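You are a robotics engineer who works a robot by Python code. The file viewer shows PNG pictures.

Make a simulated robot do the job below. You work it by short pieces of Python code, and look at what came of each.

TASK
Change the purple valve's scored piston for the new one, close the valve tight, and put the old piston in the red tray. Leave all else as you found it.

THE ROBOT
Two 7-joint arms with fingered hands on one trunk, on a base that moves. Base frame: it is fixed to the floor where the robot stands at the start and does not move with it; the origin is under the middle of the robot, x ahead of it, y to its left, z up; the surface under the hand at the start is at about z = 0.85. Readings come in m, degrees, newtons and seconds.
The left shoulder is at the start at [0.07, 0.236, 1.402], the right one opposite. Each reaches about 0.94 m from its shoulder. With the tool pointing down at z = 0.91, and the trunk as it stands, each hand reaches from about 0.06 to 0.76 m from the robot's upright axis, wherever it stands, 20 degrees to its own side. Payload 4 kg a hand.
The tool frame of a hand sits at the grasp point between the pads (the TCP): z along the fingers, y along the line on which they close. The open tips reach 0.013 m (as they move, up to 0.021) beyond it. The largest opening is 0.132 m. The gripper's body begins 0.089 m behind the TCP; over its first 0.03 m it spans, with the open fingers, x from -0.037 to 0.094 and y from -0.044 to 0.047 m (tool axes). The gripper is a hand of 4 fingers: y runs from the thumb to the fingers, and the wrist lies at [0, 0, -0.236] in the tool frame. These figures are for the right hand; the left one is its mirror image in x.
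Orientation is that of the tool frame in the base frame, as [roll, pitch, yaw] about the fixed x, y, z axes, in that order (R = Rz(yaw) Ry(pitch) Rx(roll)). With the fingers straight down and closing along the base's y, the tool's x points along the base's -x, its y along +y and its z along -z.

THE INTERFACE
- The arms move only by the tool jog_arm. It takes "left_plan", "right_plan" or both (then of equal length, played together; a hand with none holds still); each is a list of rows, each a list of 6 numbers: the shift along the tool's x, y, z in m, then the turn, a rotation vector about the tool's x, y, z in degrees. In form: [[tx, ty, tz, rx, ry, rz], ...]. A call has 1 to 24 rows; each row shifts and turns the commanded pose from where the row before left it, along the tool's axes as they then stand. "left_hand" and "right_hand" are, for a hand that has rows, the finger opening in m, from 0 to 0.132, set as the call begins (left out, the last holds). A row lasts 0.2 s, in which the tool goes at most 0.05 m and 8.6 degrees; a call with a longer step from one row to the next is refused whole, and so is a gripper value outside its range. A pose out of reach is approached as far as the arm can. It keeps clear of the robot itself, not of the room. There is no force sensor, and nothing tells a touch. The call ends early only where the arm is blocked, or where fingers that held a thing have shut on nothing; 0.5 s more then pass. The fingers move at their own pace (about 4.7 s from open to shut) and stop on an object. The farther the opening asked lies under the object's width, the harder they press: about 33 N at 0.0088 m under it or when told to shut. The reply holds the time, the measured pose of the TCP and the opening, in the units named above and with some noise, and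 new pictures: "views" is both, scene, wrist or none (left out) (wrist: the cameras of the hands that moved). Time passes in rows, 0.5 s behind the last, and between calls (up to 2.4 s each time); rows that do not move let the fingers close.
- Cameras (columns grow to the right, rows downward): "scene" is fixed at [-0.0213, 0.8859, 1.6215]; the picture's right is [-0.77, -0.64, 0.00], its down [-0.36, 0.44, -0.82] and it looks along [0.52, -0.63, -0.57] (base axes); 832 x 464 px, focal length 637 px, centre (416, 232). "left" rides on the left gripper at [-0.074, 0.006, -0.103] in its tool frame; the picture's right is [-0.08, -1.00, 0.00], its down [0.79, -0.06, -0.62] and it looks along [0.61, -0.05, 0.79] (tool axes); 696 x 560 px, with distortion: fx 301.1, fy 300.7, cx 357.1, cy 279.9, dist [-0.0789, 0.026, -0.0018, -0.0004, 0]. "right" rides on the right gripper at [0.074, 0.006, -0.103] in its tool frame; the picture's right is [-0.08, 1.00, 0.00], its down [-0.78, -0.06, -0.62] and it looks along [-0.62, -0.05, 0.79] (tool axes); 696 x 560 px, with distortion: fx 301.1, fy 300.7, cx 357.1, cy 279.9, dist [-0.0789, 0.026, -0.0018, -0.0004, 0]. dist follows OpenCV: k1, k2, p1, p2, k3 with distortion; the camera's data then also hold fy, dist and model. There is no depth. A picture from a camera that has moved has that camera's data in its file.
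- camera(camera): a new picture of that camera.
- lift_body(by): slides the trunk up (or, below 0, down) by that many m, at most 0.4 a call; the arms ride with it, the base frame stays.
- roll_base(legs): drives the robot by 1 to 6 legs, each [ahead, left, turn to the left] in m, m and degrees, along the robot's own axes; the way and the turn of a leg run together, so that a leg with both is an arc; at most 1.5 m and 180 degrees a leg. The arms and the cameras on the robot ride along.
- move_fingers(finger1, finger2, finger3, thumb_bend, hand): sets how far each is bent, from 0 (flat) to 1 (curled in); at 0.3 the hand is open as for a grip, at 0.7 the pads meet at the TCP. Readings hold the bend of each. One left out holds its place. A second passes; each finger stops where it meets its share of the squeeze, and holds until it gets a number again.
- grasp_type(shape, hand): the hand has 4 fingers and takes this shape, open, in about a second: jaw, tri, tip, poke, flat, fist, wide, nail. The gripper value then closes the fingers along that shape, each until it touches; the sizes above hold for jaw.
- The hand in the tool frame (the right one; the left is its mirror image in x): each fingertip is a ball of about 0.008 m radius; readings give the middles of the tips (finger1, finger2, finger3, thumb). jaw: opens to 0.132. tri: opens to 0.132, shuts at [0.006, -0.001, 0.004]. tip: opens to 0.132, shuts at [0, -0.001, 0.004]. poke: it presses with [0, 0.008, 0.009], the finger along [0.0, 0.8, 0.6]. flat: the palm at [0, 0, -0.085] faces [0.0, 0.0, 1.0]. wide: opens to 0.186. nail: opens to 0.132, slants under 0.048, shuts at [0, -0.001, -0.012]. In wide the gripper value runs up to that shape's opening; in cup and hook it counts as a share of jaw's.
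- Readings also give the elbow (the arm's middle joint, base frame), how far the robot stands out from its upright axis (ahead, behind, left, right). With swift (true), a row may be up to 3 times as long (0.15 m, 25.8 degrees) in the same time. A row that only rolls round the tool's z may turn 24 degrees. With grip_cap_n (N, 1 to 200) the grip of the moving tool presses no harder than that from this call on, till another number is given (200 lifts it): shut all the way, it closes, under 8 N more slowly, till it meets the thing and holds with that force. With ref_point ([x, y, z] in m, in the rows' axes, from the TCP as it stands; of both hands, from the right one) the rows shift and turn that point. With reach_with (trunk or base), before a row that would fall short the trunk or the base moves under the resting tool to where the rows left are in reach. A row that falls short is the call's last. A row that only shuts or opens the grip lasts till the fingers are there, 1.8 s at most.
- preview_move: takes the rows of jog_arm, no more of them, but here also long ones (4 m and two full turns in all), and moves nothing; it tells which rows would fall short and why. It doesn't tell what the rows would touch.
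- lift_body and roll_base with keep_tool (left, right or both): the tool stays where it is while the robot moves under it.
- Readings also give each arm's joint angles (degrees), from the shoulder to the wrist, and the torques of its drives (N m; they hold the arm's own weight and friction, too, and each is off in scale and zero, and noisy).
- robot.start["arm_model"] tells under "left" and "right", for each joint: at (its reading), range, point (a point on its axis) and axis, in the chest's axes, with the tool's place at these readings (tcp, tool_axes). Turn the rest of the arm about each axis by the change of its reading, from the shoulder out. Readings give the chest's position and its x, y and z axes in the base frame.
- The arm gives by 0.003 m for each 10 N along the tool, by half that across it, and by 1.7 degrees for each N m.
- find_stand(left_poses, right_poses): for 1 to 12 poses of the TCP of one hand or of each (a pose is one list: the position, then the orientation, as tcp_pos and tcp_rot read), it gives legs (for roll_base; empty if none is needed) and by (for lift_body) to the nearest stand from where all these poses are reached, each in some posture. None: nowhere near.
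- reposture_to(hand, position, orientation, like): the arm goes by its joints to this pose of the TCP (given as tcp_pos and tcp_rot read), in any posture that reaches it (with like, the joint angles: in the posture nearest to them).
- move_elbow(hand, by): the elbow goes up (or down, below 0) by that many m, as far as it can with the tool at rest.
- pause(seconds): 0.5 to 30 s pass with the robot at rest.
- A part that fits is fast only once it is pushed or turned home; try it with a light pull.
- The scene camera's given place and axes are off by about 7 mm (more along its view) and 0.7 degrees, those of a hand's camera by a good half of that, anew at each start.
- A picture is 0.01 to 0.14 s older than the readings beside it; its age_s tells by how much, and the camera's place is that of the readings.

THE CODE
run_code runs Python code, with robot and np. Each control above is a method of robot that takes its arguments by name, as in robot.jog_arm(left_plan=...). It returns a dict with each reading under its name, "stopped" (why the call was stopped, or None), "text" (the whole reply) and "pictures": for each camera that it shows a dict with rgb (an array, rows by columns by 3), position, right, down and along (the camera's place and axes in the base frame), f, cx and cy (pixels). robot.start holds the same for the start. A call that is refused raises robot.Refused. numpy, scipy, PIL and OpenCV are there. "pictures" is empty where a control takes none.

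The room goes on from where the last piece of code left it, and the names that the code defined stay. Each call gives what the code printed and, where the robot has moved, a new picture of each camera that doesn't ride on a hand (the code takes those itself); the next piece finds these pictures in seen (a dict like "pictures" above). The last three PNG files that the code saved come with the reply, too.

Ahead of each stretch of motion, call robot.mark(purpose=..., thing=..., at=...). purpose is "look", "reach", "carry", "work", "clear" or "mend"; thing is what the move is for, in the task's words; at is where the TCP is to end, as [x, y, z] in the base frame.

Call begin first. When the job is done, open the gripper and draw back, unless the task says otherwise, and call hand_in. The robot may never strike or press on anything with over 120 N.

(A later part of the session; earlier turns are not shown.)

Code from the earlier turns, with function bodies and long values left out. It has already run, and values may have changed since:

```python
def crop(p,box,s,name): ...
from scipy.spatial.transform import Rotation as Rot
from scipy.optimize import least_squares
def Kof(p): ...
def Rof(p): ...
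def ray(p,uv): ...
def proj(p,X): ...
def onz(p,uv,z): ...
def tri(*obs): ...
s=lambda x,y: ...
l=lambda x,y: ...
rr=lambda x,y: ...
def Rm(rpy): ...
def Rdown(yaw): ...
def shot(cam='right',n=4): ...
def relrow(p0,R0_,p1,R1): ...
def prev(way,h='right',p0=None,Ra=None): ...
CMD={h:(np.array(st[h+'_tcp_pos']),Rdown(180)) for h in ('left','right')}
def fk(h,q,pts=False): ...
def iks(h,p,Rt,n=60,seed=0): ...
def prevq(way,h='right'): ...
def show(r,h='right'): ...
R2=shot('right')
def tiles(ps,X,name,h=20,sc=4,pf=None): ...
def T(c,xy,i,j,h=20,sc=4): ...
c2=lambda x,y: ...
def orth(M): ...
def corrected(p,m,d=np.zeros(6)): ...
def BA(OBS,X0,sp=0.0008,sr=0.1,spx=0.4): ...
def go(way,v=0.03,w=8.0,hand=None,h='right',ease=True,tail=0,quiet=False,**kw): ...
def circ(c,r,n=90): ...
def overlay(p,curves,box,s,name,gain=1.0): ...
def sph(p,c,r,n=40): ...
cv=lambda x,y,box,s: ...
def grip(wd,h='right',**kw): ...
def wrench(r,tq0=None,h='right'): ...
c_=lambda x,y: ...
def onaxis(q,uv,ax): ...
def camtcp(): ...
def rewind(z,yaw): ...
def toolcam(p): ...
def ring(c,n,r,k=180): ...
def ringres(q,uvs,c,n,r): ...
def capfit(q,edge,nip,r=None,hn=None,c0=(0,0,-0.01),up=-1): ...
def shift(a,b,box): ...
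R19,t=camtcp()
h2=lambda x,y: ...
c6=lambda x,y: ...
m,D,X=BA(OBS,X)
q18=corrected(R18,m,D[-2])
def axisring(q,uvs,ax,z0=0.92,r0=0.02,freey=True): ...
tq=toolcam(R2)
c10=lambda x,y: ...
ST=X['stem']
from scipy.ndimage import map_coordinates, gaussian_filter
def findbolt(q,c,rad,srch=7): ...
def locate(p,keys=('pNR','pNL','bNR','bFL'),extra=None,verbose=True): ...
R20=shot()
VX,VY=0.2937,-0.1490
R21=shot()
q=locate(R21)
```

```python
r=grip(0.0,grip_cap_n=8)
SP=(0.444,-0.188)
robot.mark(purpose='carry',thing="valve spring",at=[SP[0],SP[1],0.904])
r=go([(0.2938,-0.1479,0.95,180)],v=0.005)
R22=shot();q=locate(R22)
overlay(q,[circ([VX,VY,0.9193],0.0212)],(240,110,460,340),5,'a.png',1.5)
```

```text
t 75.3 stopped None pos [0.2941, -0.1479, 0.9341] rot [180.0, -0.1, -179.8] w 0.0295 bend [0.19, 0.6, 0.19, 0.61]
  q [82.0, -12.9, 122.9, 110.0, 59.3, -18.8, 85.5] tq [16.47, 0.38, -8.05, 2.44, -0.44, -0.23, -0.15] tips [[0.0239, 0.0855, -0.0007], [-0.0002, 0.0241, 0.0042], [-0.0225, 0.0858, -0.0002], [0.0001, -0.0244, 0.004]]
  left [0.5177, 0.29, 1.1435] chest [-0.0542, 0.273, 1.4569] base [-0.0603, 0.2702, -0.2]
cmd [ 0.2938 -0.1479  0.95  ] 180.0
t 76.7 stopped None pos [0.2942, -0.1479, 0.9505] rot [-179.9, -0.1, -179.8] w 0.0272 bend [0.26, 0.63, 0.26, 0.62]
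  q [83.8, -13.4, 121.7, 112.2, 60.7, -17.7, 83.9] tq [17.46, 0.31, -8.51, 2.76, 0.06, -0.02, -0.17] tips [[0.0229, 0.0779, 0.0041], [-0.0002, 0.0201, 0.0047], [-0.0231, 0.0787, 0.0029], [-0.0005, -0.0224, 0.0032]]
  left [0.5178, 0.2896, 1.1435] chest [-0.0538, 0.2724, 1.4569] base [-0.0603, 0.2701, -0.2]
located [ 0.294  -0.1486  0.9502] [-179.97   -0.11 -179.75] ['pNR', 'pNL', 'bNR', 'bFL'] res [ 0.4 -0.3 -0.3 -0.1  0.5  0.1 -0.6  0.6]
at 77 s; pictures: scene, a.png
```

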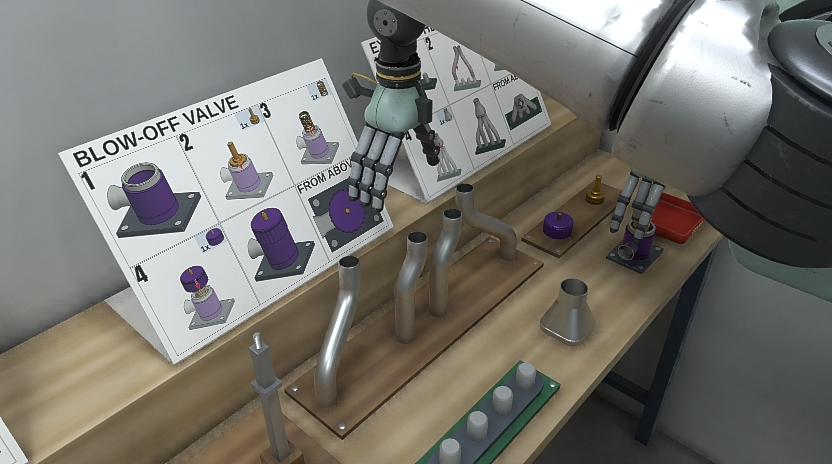

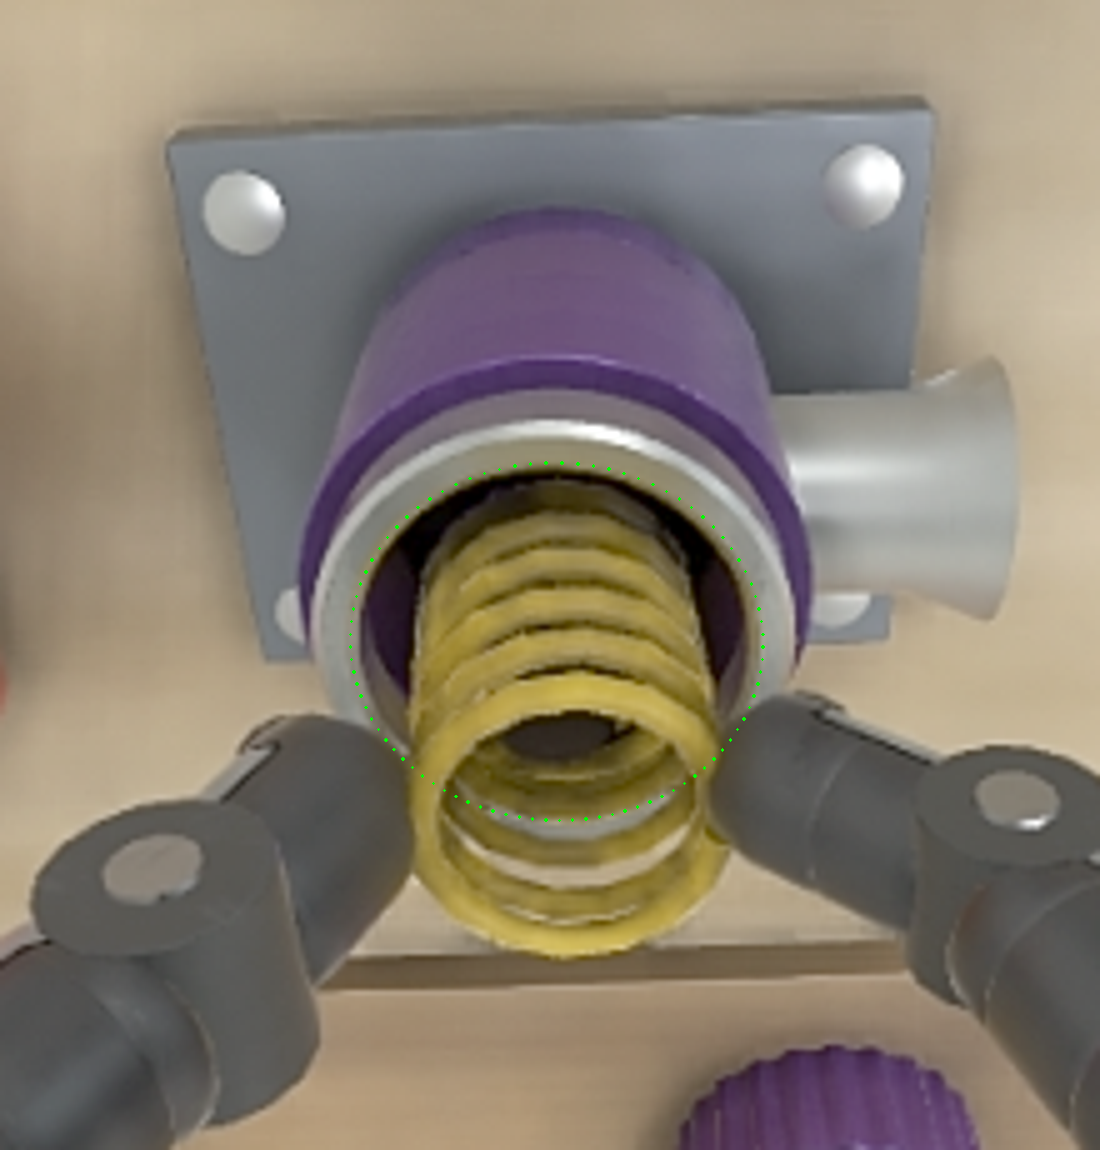

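```python
r=go([(0.2938,-0.1479,0.992,180)],v=0.01)
R23=shot();q=locate(R23,('pNR','pNL','bNR'))
overlay(q,[circ([VX,VY,0.9193],0.0212)],(240,110,460,340),5,'a.png',1.5)
sh=shift(R22,R23,(330,240,375,262));print(sh)
S3=shot('scene',6);crop(S3,(590,160,700,280),8,'c.png')
if abs(sh).max()<3 and r['right_width']>0.024:
    r=go([(0.35,-0.163,0.992,200),(0.42,-0.182,0.96,224),(SP[0],SP[1],0.935,230),(SP[0],SP[1],0.916,230)],v=0.016)
    R24=shot();q=corrected(R24,m);print(q['tcp'])
    overlay(q,[np.array(list(X.values()))],(0,0,696,560),2,'b.png',1.3)
    S3=shot('scene',6);crop(S3,(510,160,680,280),8,'c.png')
```

```text
cmd [ 0.2938 -0.1479  0.992 ] 180.0
t 78.3 stopped None pos [0.2915, -0.1489, 0.9951] rot [-179.9, -0.1, -179.8] w 0.0272 bend [0.26, 0.63, 0.26, 0.62]
  q [88.5, -14.5, 118.4, 117.8, 64.6, -14.4, 79.4] tq [17.21, -0.66, -8.95, 2.04, 0.03, 0.01, -0.1] tips [[0.0229, 0.0779, 0.0041], [-0.0002, 0.0201, 0.0047], [-0.0231, 0.0787, 0.0029], [-0.0005, -0.0224, 0.0032]]
  left [0.5178, 0.2896, 1.1435] chest [-0.0539, 0.2724, 1.4569] base [-0.0603, 0.2702, -0.2]
located [ 0.2925 -0.1486  0.9949] [-179.88   -0.04 -179.79] ['pNR', 'pNL', 'bNR'] res [ 0.2 -0.3 -0.4  0.   0.3  0.2]
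[ 0.29 -0.08]
cmd [ 0.444 -0.188  0.916] 230.0
t 81.2 stopped None pos [0.4424, -0.1892, 0.9194] rot [-179.8, -0.2, -130.1] w 0.0272 bend [0.26, 0.63, 0.26, 0.62]
  q [77.5, -5.8, 114.5, 75.5, 61.8, -5.9, 59.3] tq [20.75, -0.21, -9.04, 1.14, -0.16, -0.22, -0.14] tips [[0.0229, 0.0779, 0.0041], [-0.0002, 0.0201, 0.0047], [-0.0231, 0.0787, 0.0029], [-0.0005, -0.0224, 0.0032]]
  left [0.5179, 0.2892, 1.1434] chest [-0.0539, 0.271, 1.4574] base [-0.0603, 0.2702, -0.2]
[ 0.4445 -0.1888  0.9197]
at 81 s; pictures: scene, a.png, b.png, c.png
```

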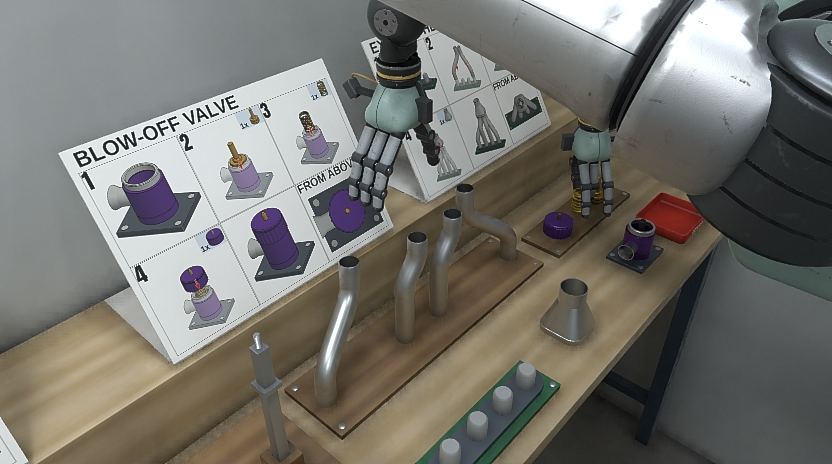

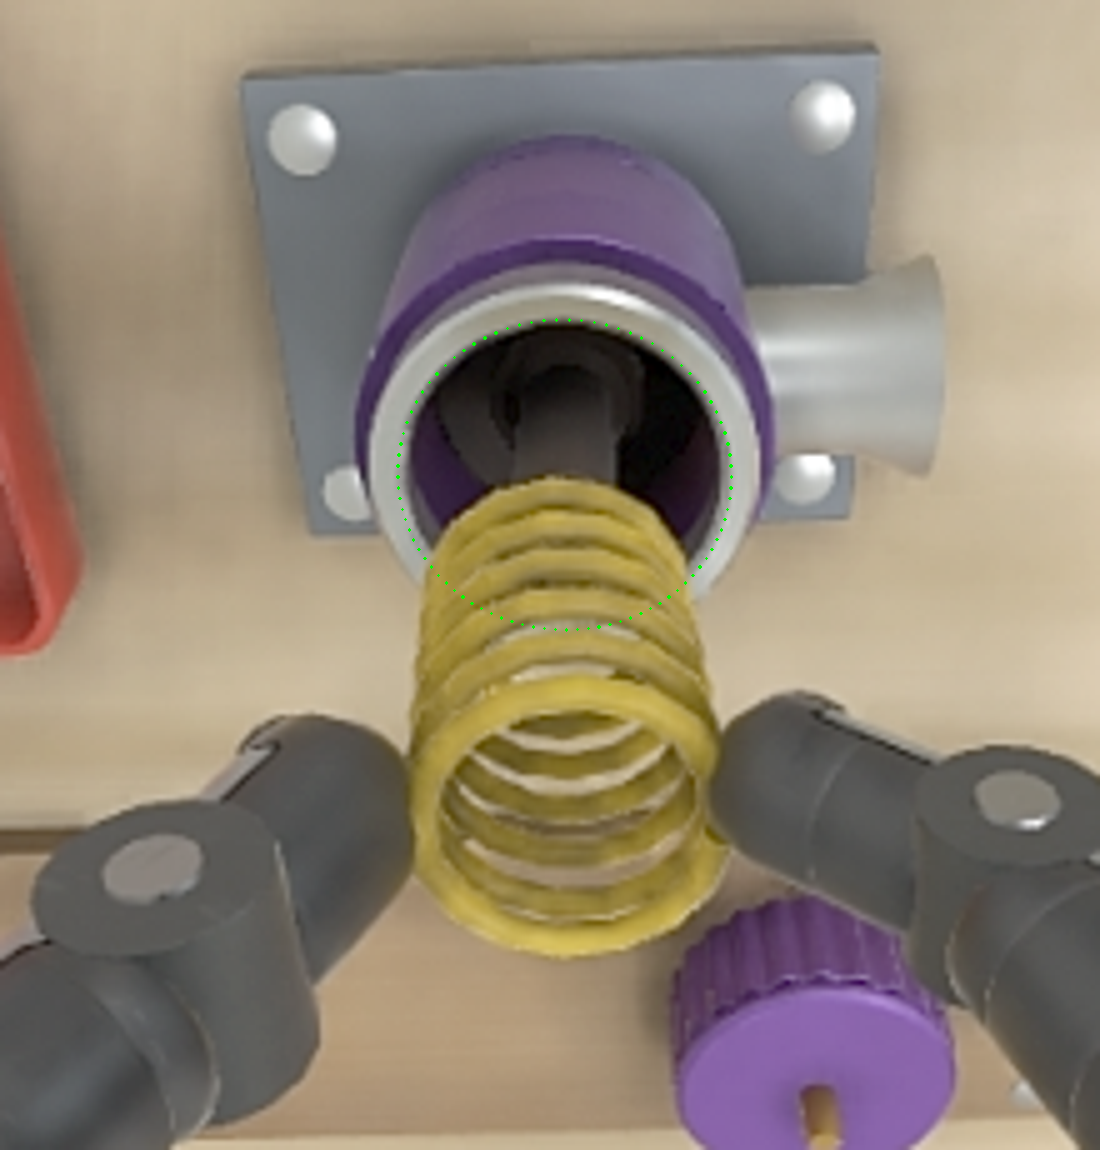

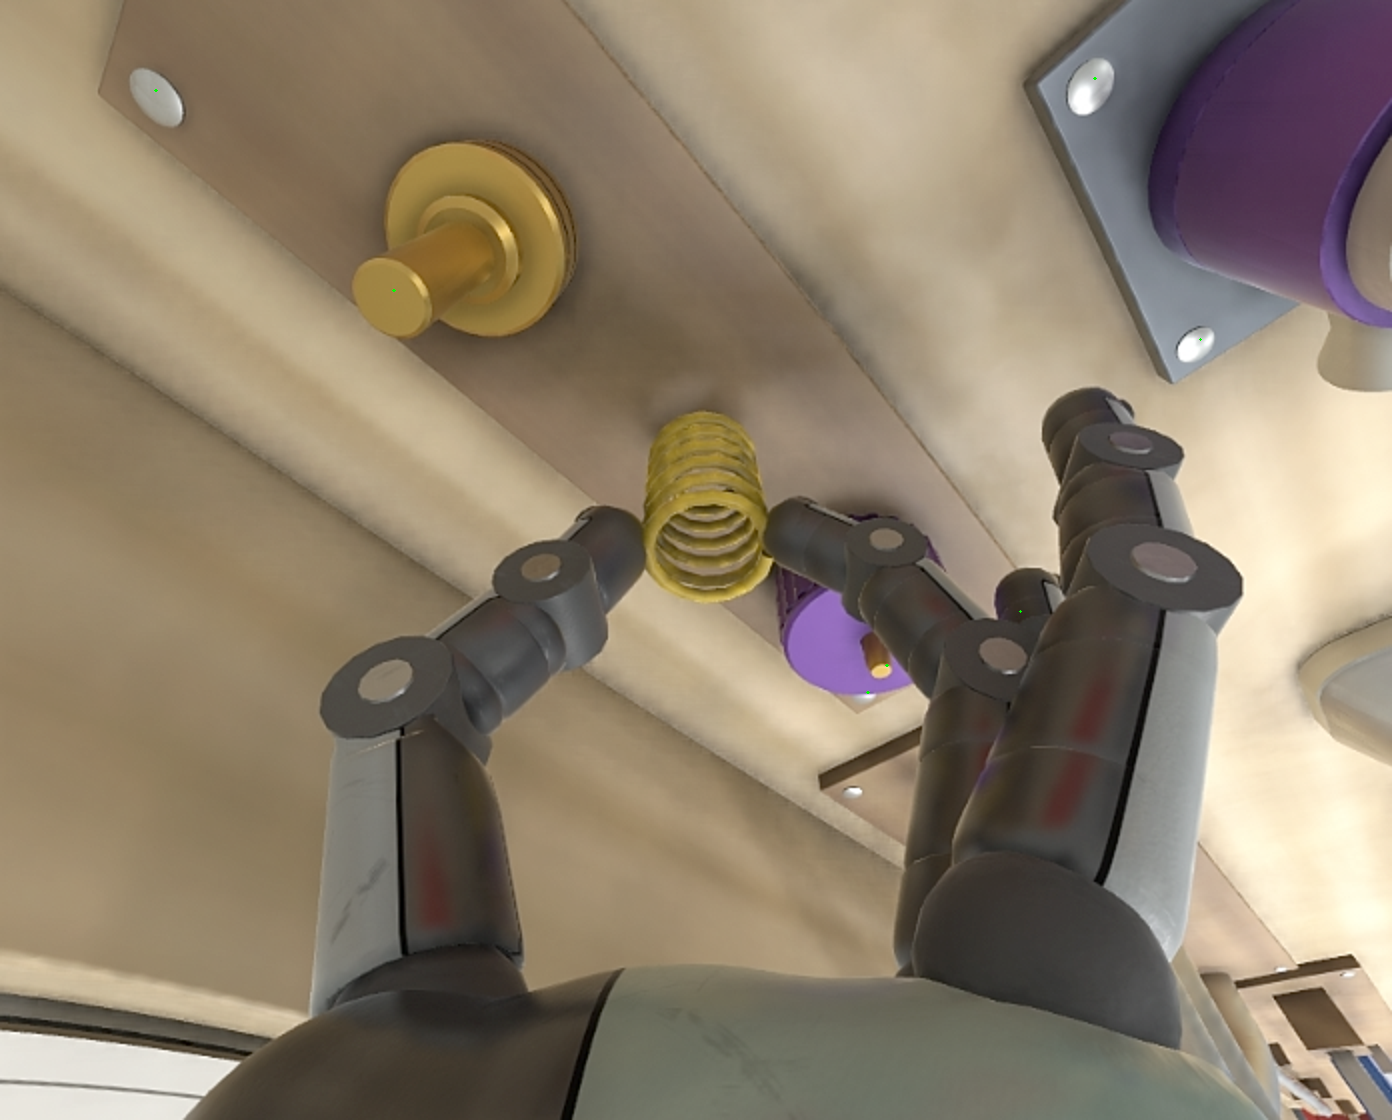

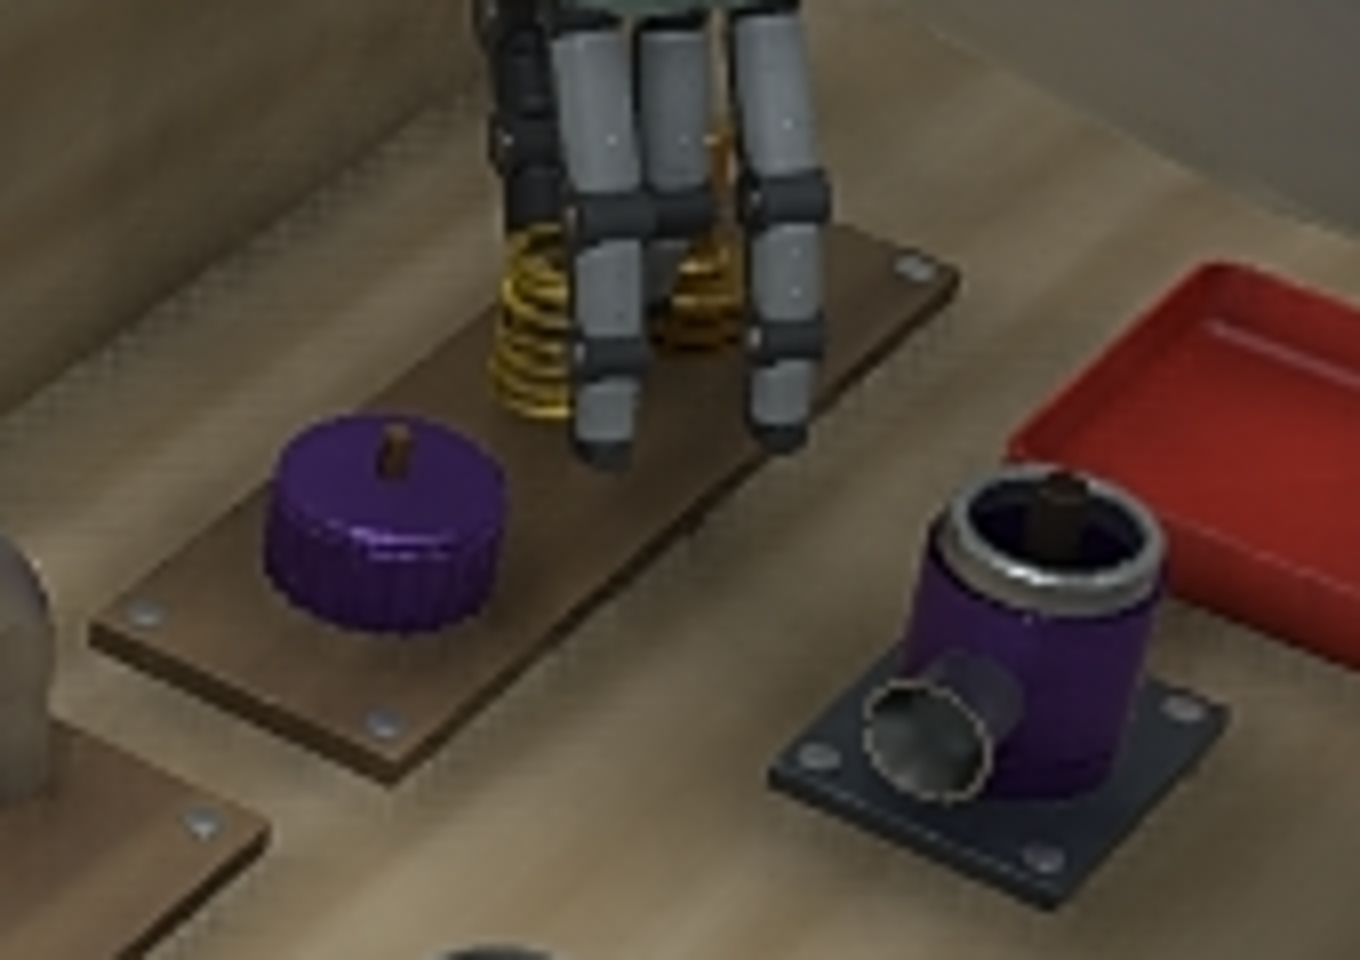

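```python
tq=toolcam(R23);c5=lambda x,y:cv(x,y,(240,110),5)
def freering(q,uvs,r,c0):
    s_=least_squares(lambda c:ringres(q,uvs,c,np.array([0,0,1.]),r)*1e3,np.array(c0,float),x_scale=0.001);return s_.x,s_.fun.std()
print('top in',freering(tq,[c5(*a) for a in [(568,711),(480,742),(441,815),(475,888),(570,925),(665,885),(697,812),(660,745)]],0.0117,[0,0,0.004]))
print('bottom',axisring(tq,[c5(*a) for a in [(560,477),(500,487),(450,522),(620,489),(660,518)]],[0,0],0.045,0.015))
for z in (0.04,0.045,0.05): print(z,(proj(tq,[[0.015,0,z]])-[240,110]+.5)*5)
print(shift(R23,R24,(330,240,375,262)),shift(R23,R24,(332,208,372,235)))
q24=locate(R24,('bFR','pFR','pFL'),{'stem':h2(392,296),'capnip':h2(881,670)})
```

```text
top in (array([-0.0016,  0.001 ,  0.0048]), np.float64(0.23737673161126183))
bottom (array([ 0.0423,  0.0149, -0.0004]), np.float64(0.05329940285968566))
0.04 [[549.1719 485.1998]]
0.045 [[550.1362 464.8602]]
0.05 [[551.0533 445.5398]]
Traceback (most recent call last):
  File "code40", line 8, in <module>
    print(shift(R23,R24,(330,240,375,262)),shift(R23,R24,(332,208,372,235)))
                                           ~~~~~^^^^^^^^^^^^^^^^^^^^^^^^^^^
  File "code30", line 4, in shift
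    W=np.eye(2,3,dtype=np.float32);cc,W=cv2.findTransformECC(A,B,W,cv2.MOTION_TRANSLATION,(3,100,1e-6),None,1);return W[:,2].round(2)
                                        ~~~~~~~~~~~~~~~~~~~~^^^^^^^^^^^^^^^^^^^^^^^^^^^^^^^^^^^^^^^^^^^^^^^^^^
cv2.error: OpenCV(4.12.0) /io/opencv/modules/video/src/ecc.cpp:589: error: (-7:Iterations do not converge) The algorithm stopped before its convergence. The correlation is going to be minimized. Images may be uncorrelated or non-overlapped in function 'findTransformECC'
at 81 s; pictures: none, as the robot has not moved
```

```python
q24=locate(R24,('bFR','pFR','pFL'),{'stem':h2(392,296),'capnip':h2(881,670)})
def sync(p): CMD['right']=(np.array(p,float),CMD['right'][1])
sync([0.4437,-0.1888,0.9192])
SP=(0.4437,-0.1888)
r=go([(SP[0],SP[1],0.9002,230)],v=0.005)
R25=shot();q=locate(R25,('bFR','pFR','pFL'))
overlay(q,[circ([q['tcp'][0],q['tcp'][1],0.8585],0.015)],(240,110,460,340),5,'a.png',1.5)
S3=shot('scene',6);crop(S3,(510,160,680,280),8,'c.png')
```

```text
located [ 0.443  -0.1891  0.9196] [-179.85   -0.29 -130.12] ['bFR', 'pFR', 'pFL', 'stem', 'capnip'] res [ 0.1 -0.7 -0.5 -0.4 -0.1  0.1 -0.1  0.9  1.  -0.4]
cmd [ 0.4437 -0.1888  0.9002] 230.0
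t 82.6 stopped None pos [0.4453, -0.1907, 0.9023] rot [179.9, -0.3, -130.1] w 0.0273 bend [0.26, 0.63, 0.26, 0.62]
  q [75.7, -4.3, 115.4, 71.7, 60.5, -5.5, 61.0] tq [18.33, -0.01, -6.57, 0.3, 0.1, -0.13, -0.09] tips [[0.0229, 0.0779, 0.0041], [0.0001, 0.02, 0.0043], [-0.0231, 0.0787, 0.0029], [-0.0005, -0.0224, 0.0032]]
  left [0.5174, 0.2898, 1.1436] chest [-0.0539, 0.2736, 1.4568] base [-0.0603, 0.2701, -0.2]
located [ 0.4449 -0.1907  0.9014] [ 179.91   -0.27 -130.14] ['bFR', 'pFR', 'pFL'] res [-0.  -0.   0.1  0.3 -0.2 -0.4]
at 83 s; pictures: scene, a.png, c.png
```

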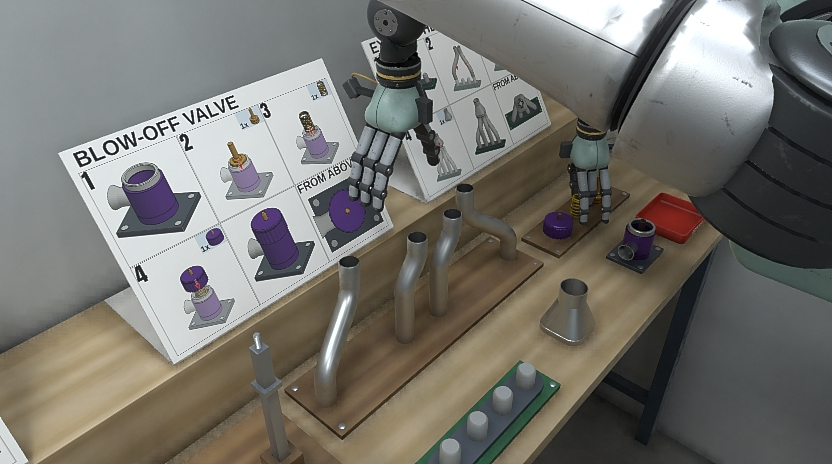

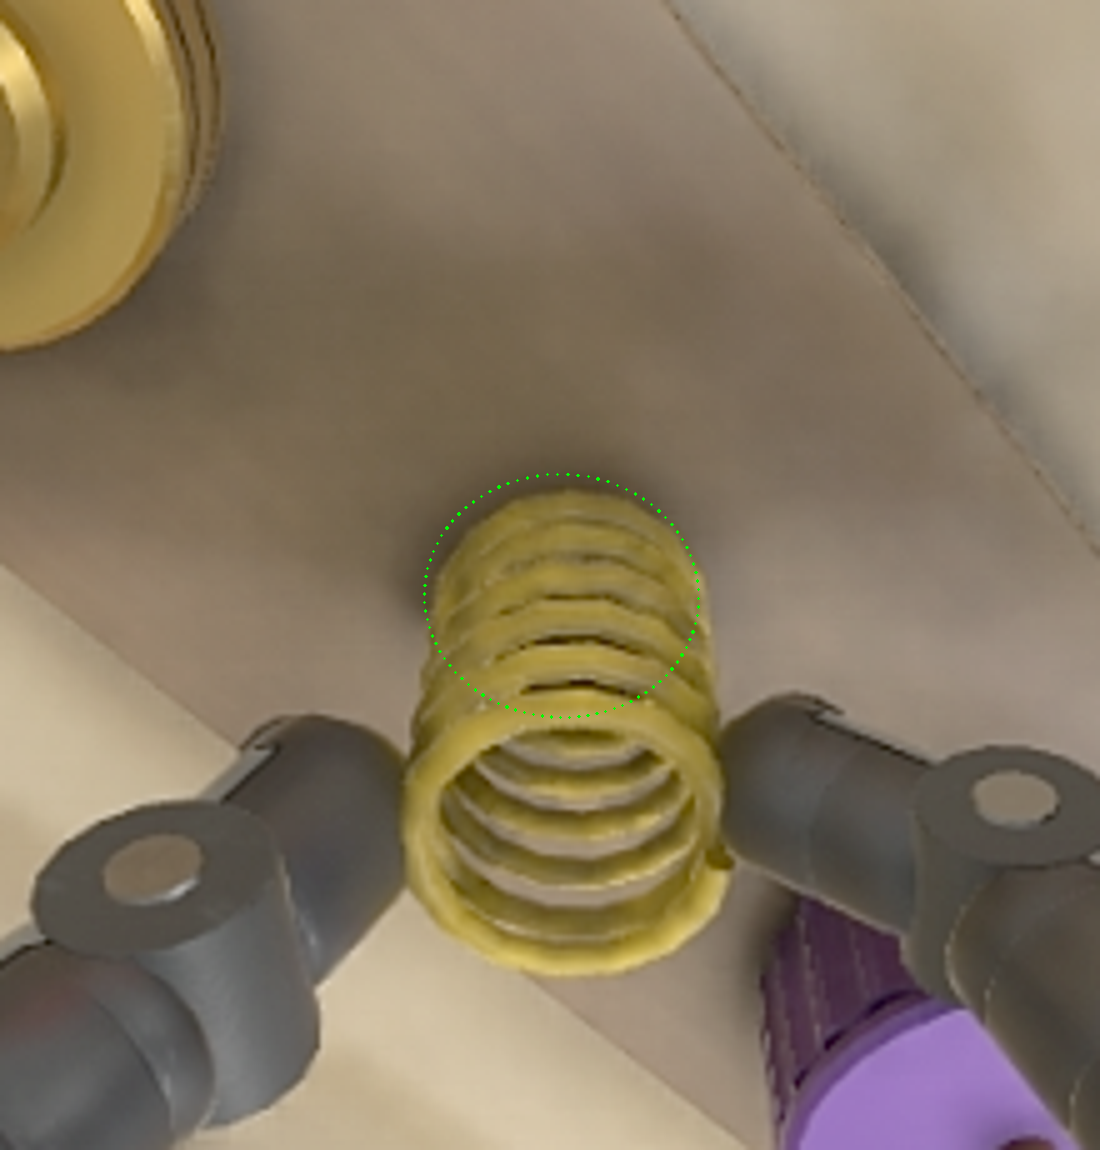

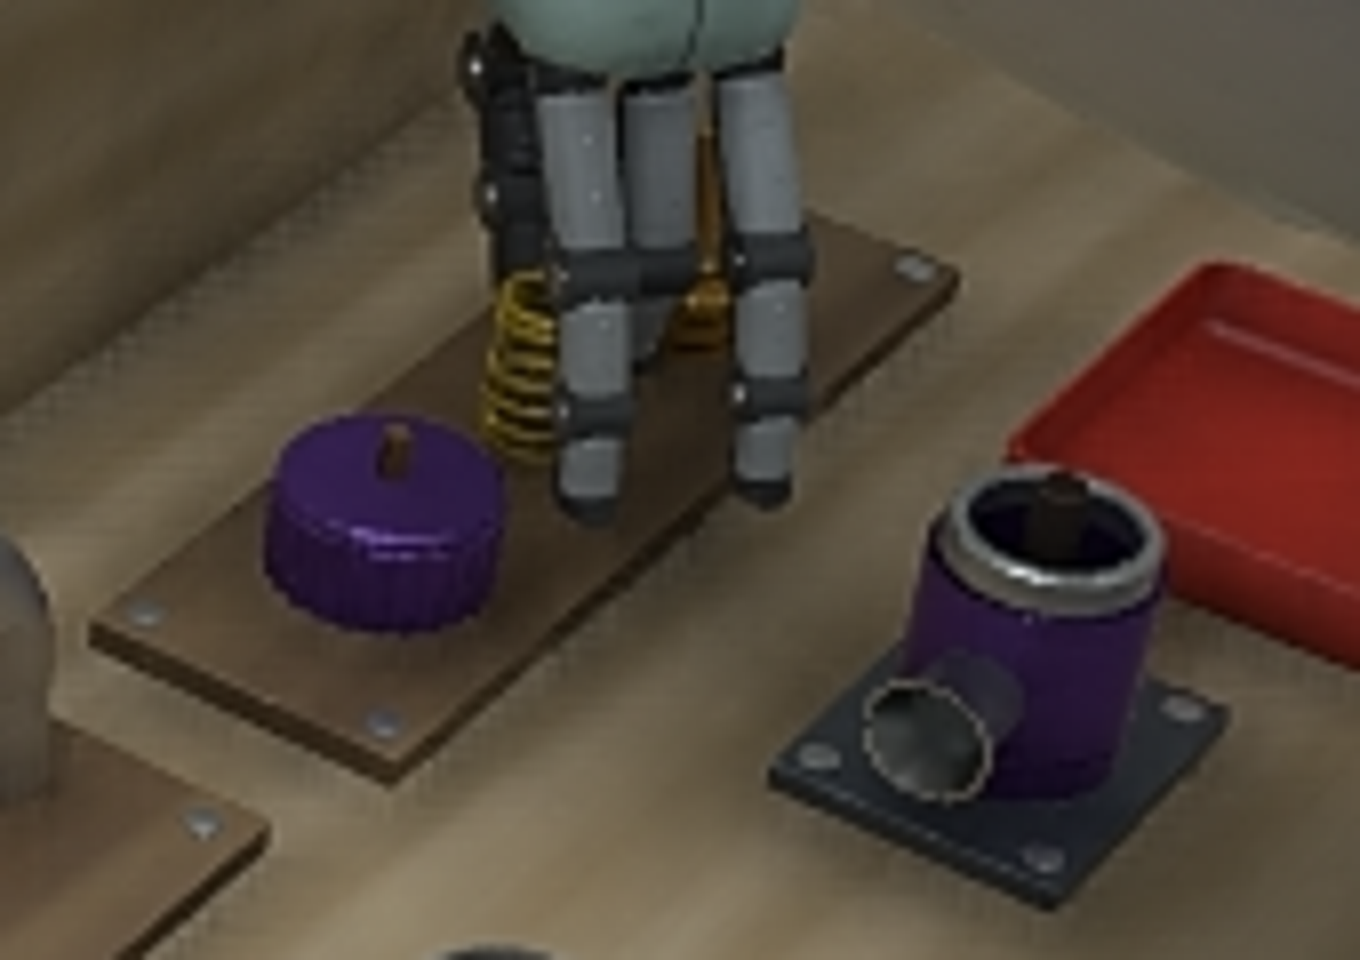

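```python
robot.mark(purpose='clear',thing="valve spring",at=[SP[0],SP[1],0.935])
r=grip(0.043)
R26=shot();q26=locate(R26,('bFR','pFR','pFL'))
overlay(q26,[circ([q26['tcp'][0],q26['tcp'][1],0.8585],0.015)],(240,110,460,340),5,'a.png',1.5)
r=go([(SP[0],SP[1],0.93,230)],v=0.012)
R27=shot();q27=locate(R27,('bFR','pFR','pFL'))
overlay(q27,[circ([q26['tcp'][0],q26['tcp'][1],0.8585],0.015)],(240,110,460,340),5,'b.png',1.5)
robot.mark(purpose='reach',thing="scored piston",at=[VX,VY,0.932])
r=go([(0.42,-0.183,0.958,220),(0.33,-0.158,0.965,190),(VX,VY,0.953,180)],v=0.02,hand=0.02)
R28=shot();q28=locate(R28,('pNR','pNL','bNR'))
overlay(q28,[circ([VX,VY,0.9193],0.0212),circ([VX,VY,0.9293],0.0064)],(220,110,480,380),4.5,'c.png',1.5)
```

```text
t 84.2 stopped None pos [0.4437, -0.1888, 0.8992] rot [179.7, -0.2, -130.1] w 0.0441 bend [0.03, 0.57, 0.02, 0.57]
  q [75.5, -4.4, 115.6, 71.6, 60.4, -5.6, 61.1] tq [20.98, 1.18, -8.53, 0.87, -0.03, -0.08, -0.2] tips [[0.0231, 0.1015, -0.0113], [-0.001, 0.0293, 0.0056], [-0.0233, 0.102, -0.0121], [0.0, -0.0316, 0.0036]]
  left [0.5178, 0.2893, 1.1435] chest [-0.0544, 0.2731, 1.4586] base [-0.0603, 0.2702, -0.2]
located [ 0.4439 -0.1892  0.8982] [ 179.78   -0.12 -130.18] ['bFR', 'pFR', 'pFL'] res [ 0.  -0.  -0.1  0.  -0.  -0. ]
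cmd [ 0.4437 -0.1888  0.93  ] 230.0
t 85.4 stopped None pos [0.4425, -0.1889, 0.9294] rot [179.8, -0.1, -130.2] w 0.0441 bend [0.02, 0.57, 0.0, 0.57]
  q [79.3, -5.6, 115.2, 76.8, 62.2, -4.6, 57.7] tq [21.13, -0.07, -9.37, 0.4, 0.03, 0.02, -0.13] tips [[0.0237, 0.1024, -0.0119], [-0.001, 0.0293, 0.0056], [-0.0225, 0.1032, -0.0132], [0.0, -0.0316, 0.0036]]
  left [0.5178, 0.2894, 1.1435] chest [-0.0544, 0.2732, 1.4584] base [-0.0603, 0.2702, -0.2]
located [ 0.4423 -0.1898  0.9283] [ 179.8    -0.16 -130.21] ['bFR', 'pFR', 'pFL'] res [ 0.1 -0.2 -0.2  0.   0.1  0. ]
cmd [ 0.2937 -0.149   0.953 ] 180.0
t 87.8 stopped None pos [0.2924, -0.1497, 0.9526] rot [-179.9, 0.1, -179.9] w 0.0203 bend [0.02, 0.64, 0.01, 0.64]
  q [84.7, -12.4, 122.9, 112.6, 59.8, -17.6, 82.9] tq [16.84, -0.71, -8.36, 2.88, 0.05, -0.1, -0.2] tips [[0.0232, 0.0993, -0.0101], [-0.0001, 0.0177, 0.005], [-0.0232, 0.1024, -0.0116], [-0.0005, -0.0195, 0.004]]
  left [0.5179, 0.2896, 1.1434] chest [-0.0548, 0.2734, 1.4584] base [-0.0603, 0.2702, -0.2]
located [ 0.2923 -0.1507  0.9507] [ 179.97    0.12 -179.91] ['pNR', 'pNL', 'bNR'] res [ 0.2 -0.2 -0.2 -0.2  0.   0.5]
at 88 s; pictures: scene, a.png, b.png, c.png
```

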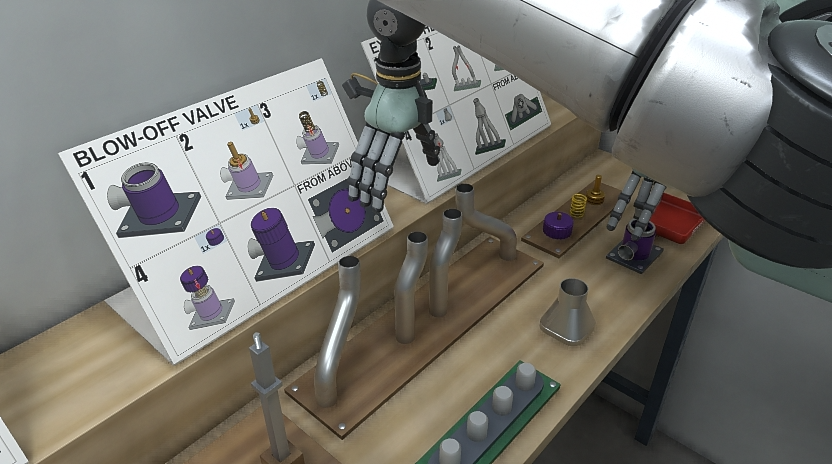

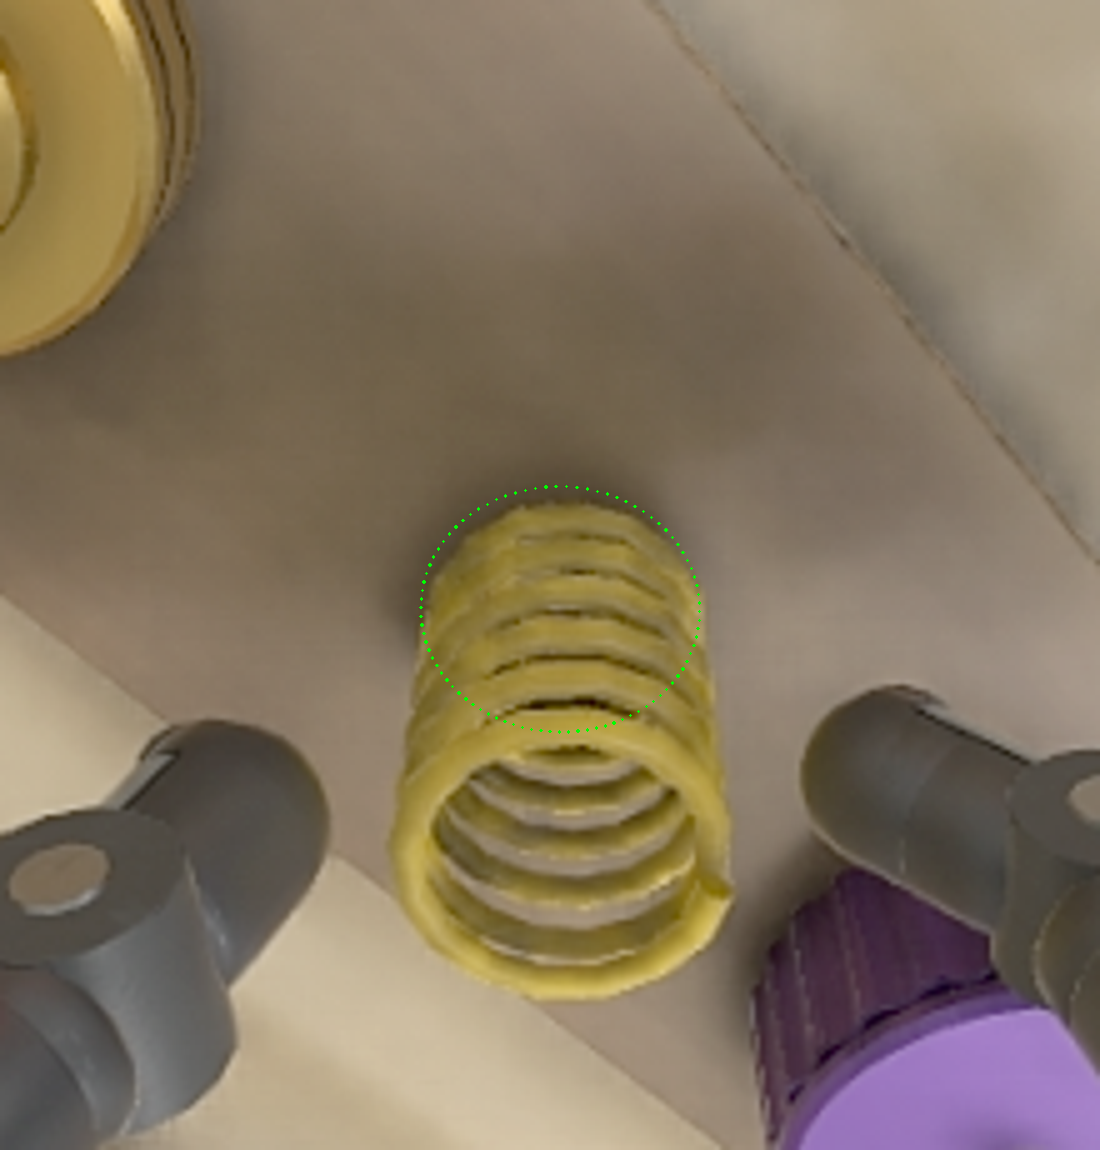

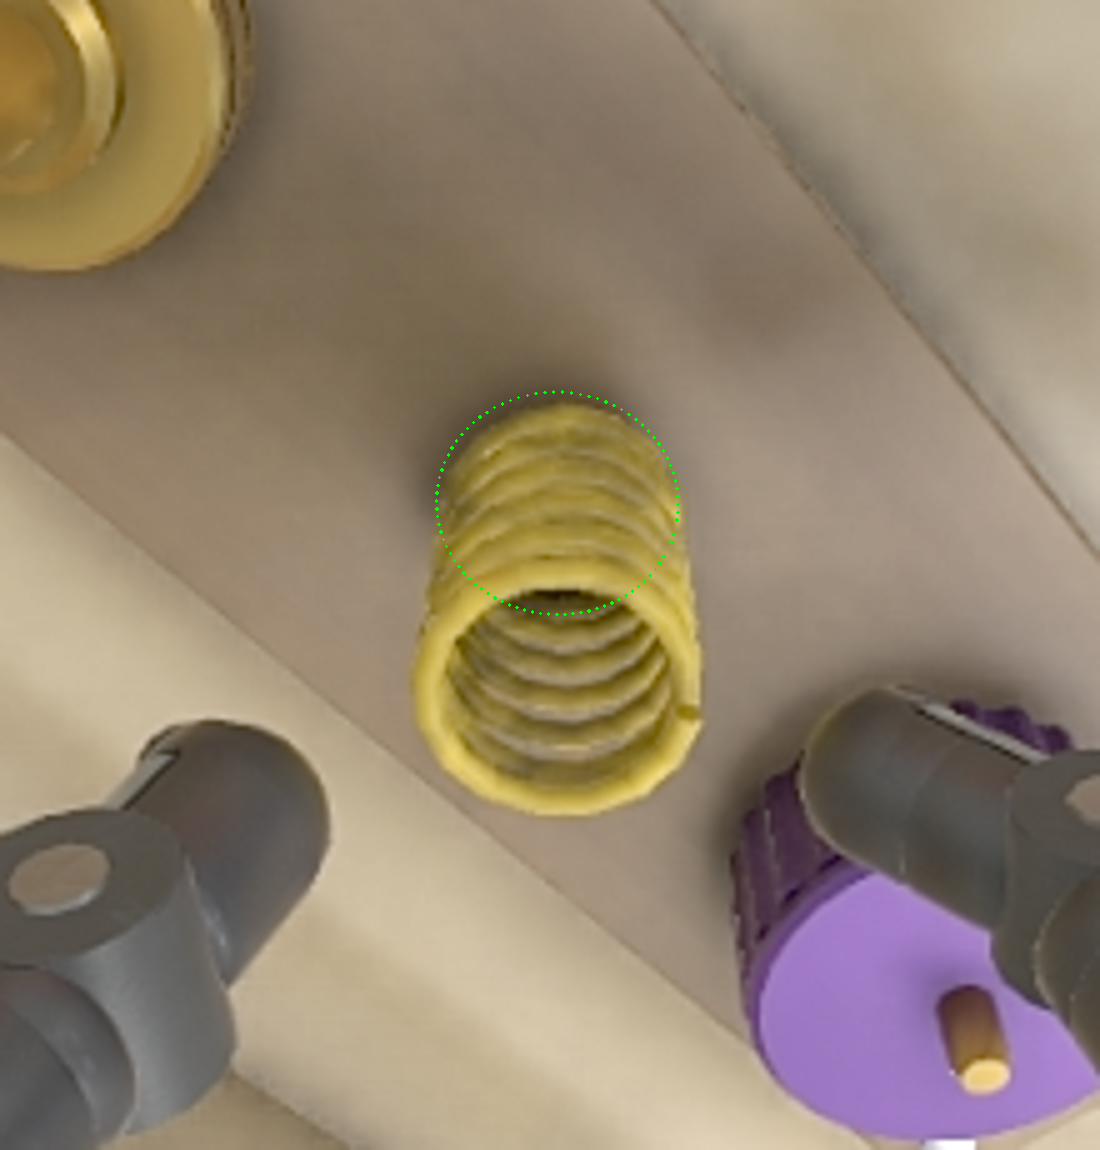

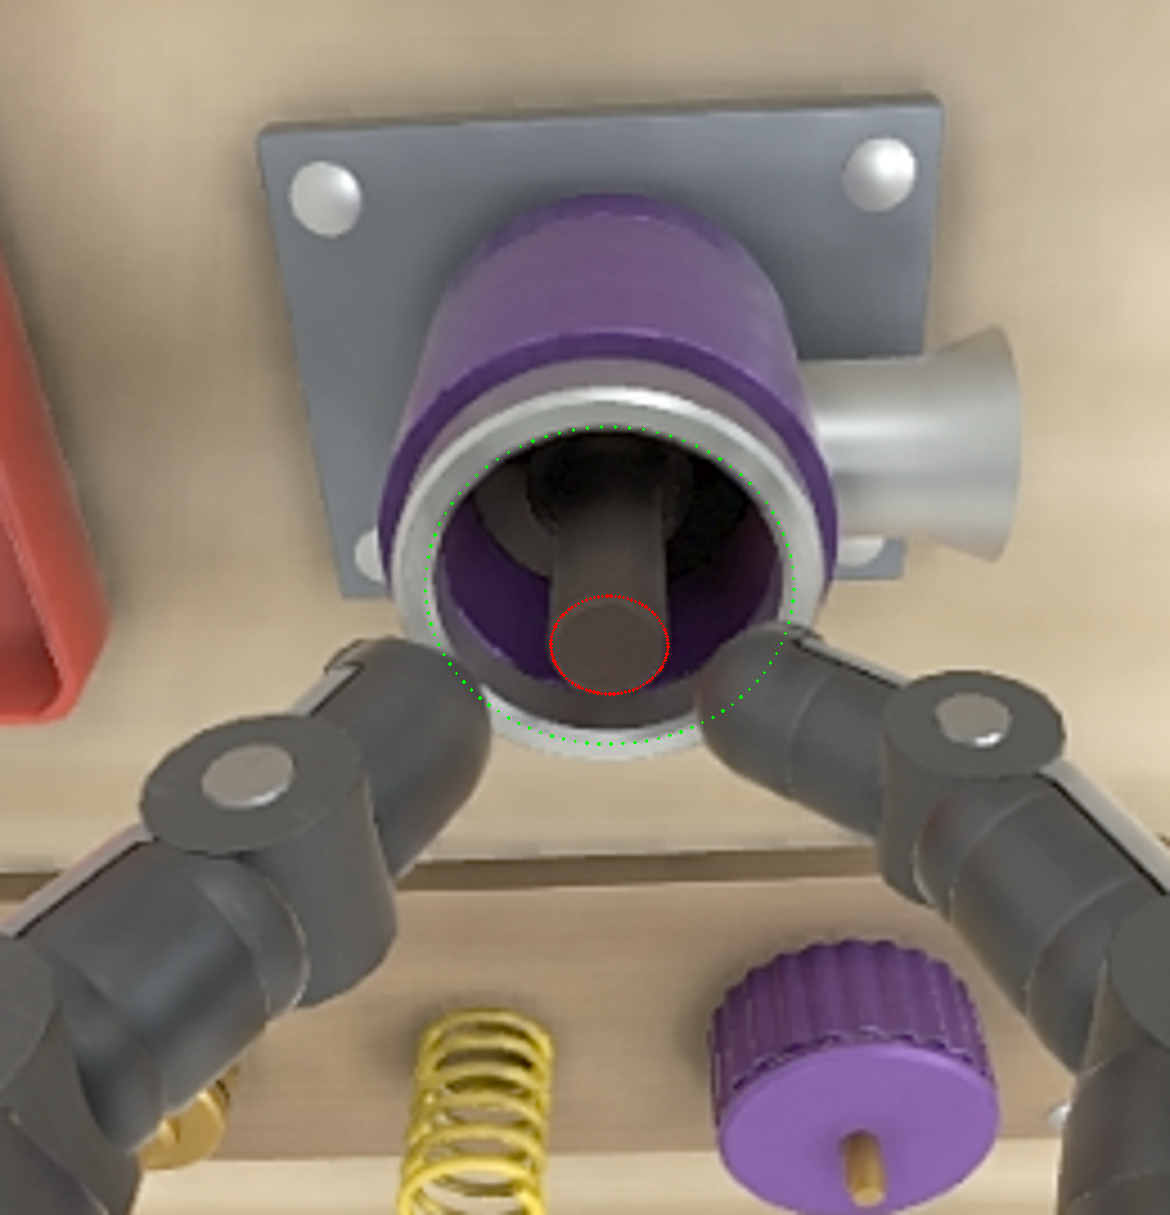

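```python
r=go([(0.294,-0.1485,0.946,180),(0.294,-0.1485,0.9338,180)],v=0.005,hand=0.017)
R29=shot();q=locate(R29,('pNR','pNL','bNR'))
overlay(q,[circ([VX,VY,0.9193],0.0212),circ([VX,VY,0.9293],0.0064)],(270,190,430,320),8,'a.png',1.8)
L3=shot('left',6);crop(L3,(560,250,696,400),7,'b.png')
```

```text
cmd [ 0.294  -0.1485  0.9338] 180.0
t 89.3 stopped None pos [0.296, -0.1481, 0.934] rot [-179.9, 0.1, -179.9] w 0.0173 bend [0.03, 0.65, 0.01, 0.65]
  q [82.8, -12.1, 124.0, 109.9, 58.2, -18.4, 85.2] tq [16.83, -0.42, -8.38, 2.05, -0.25, -0.37, -0.16] tips [[0.0232, 0.0993, -0.0101], [-0.0007, 0.0152, 0.0049], [-0.0232, 0.1018, -0.0109], [-0.0003, -0.0169, 0.0027]]
  left [0.5178, 0.29, 1.1435] chest [-0.055, 0.2741, 1.4571] base [-0.0603, 0.2702, -0.2]
located [ 0.2947 -0.149   0.9331] [-179.93    0.13 -179.84] ['pNR', 'pNL', 'bNR'] res [-0.  -0.3 -0.3  0.   0.4  0.2]
at 89 s; pictures: scene, a.png, b.png
```

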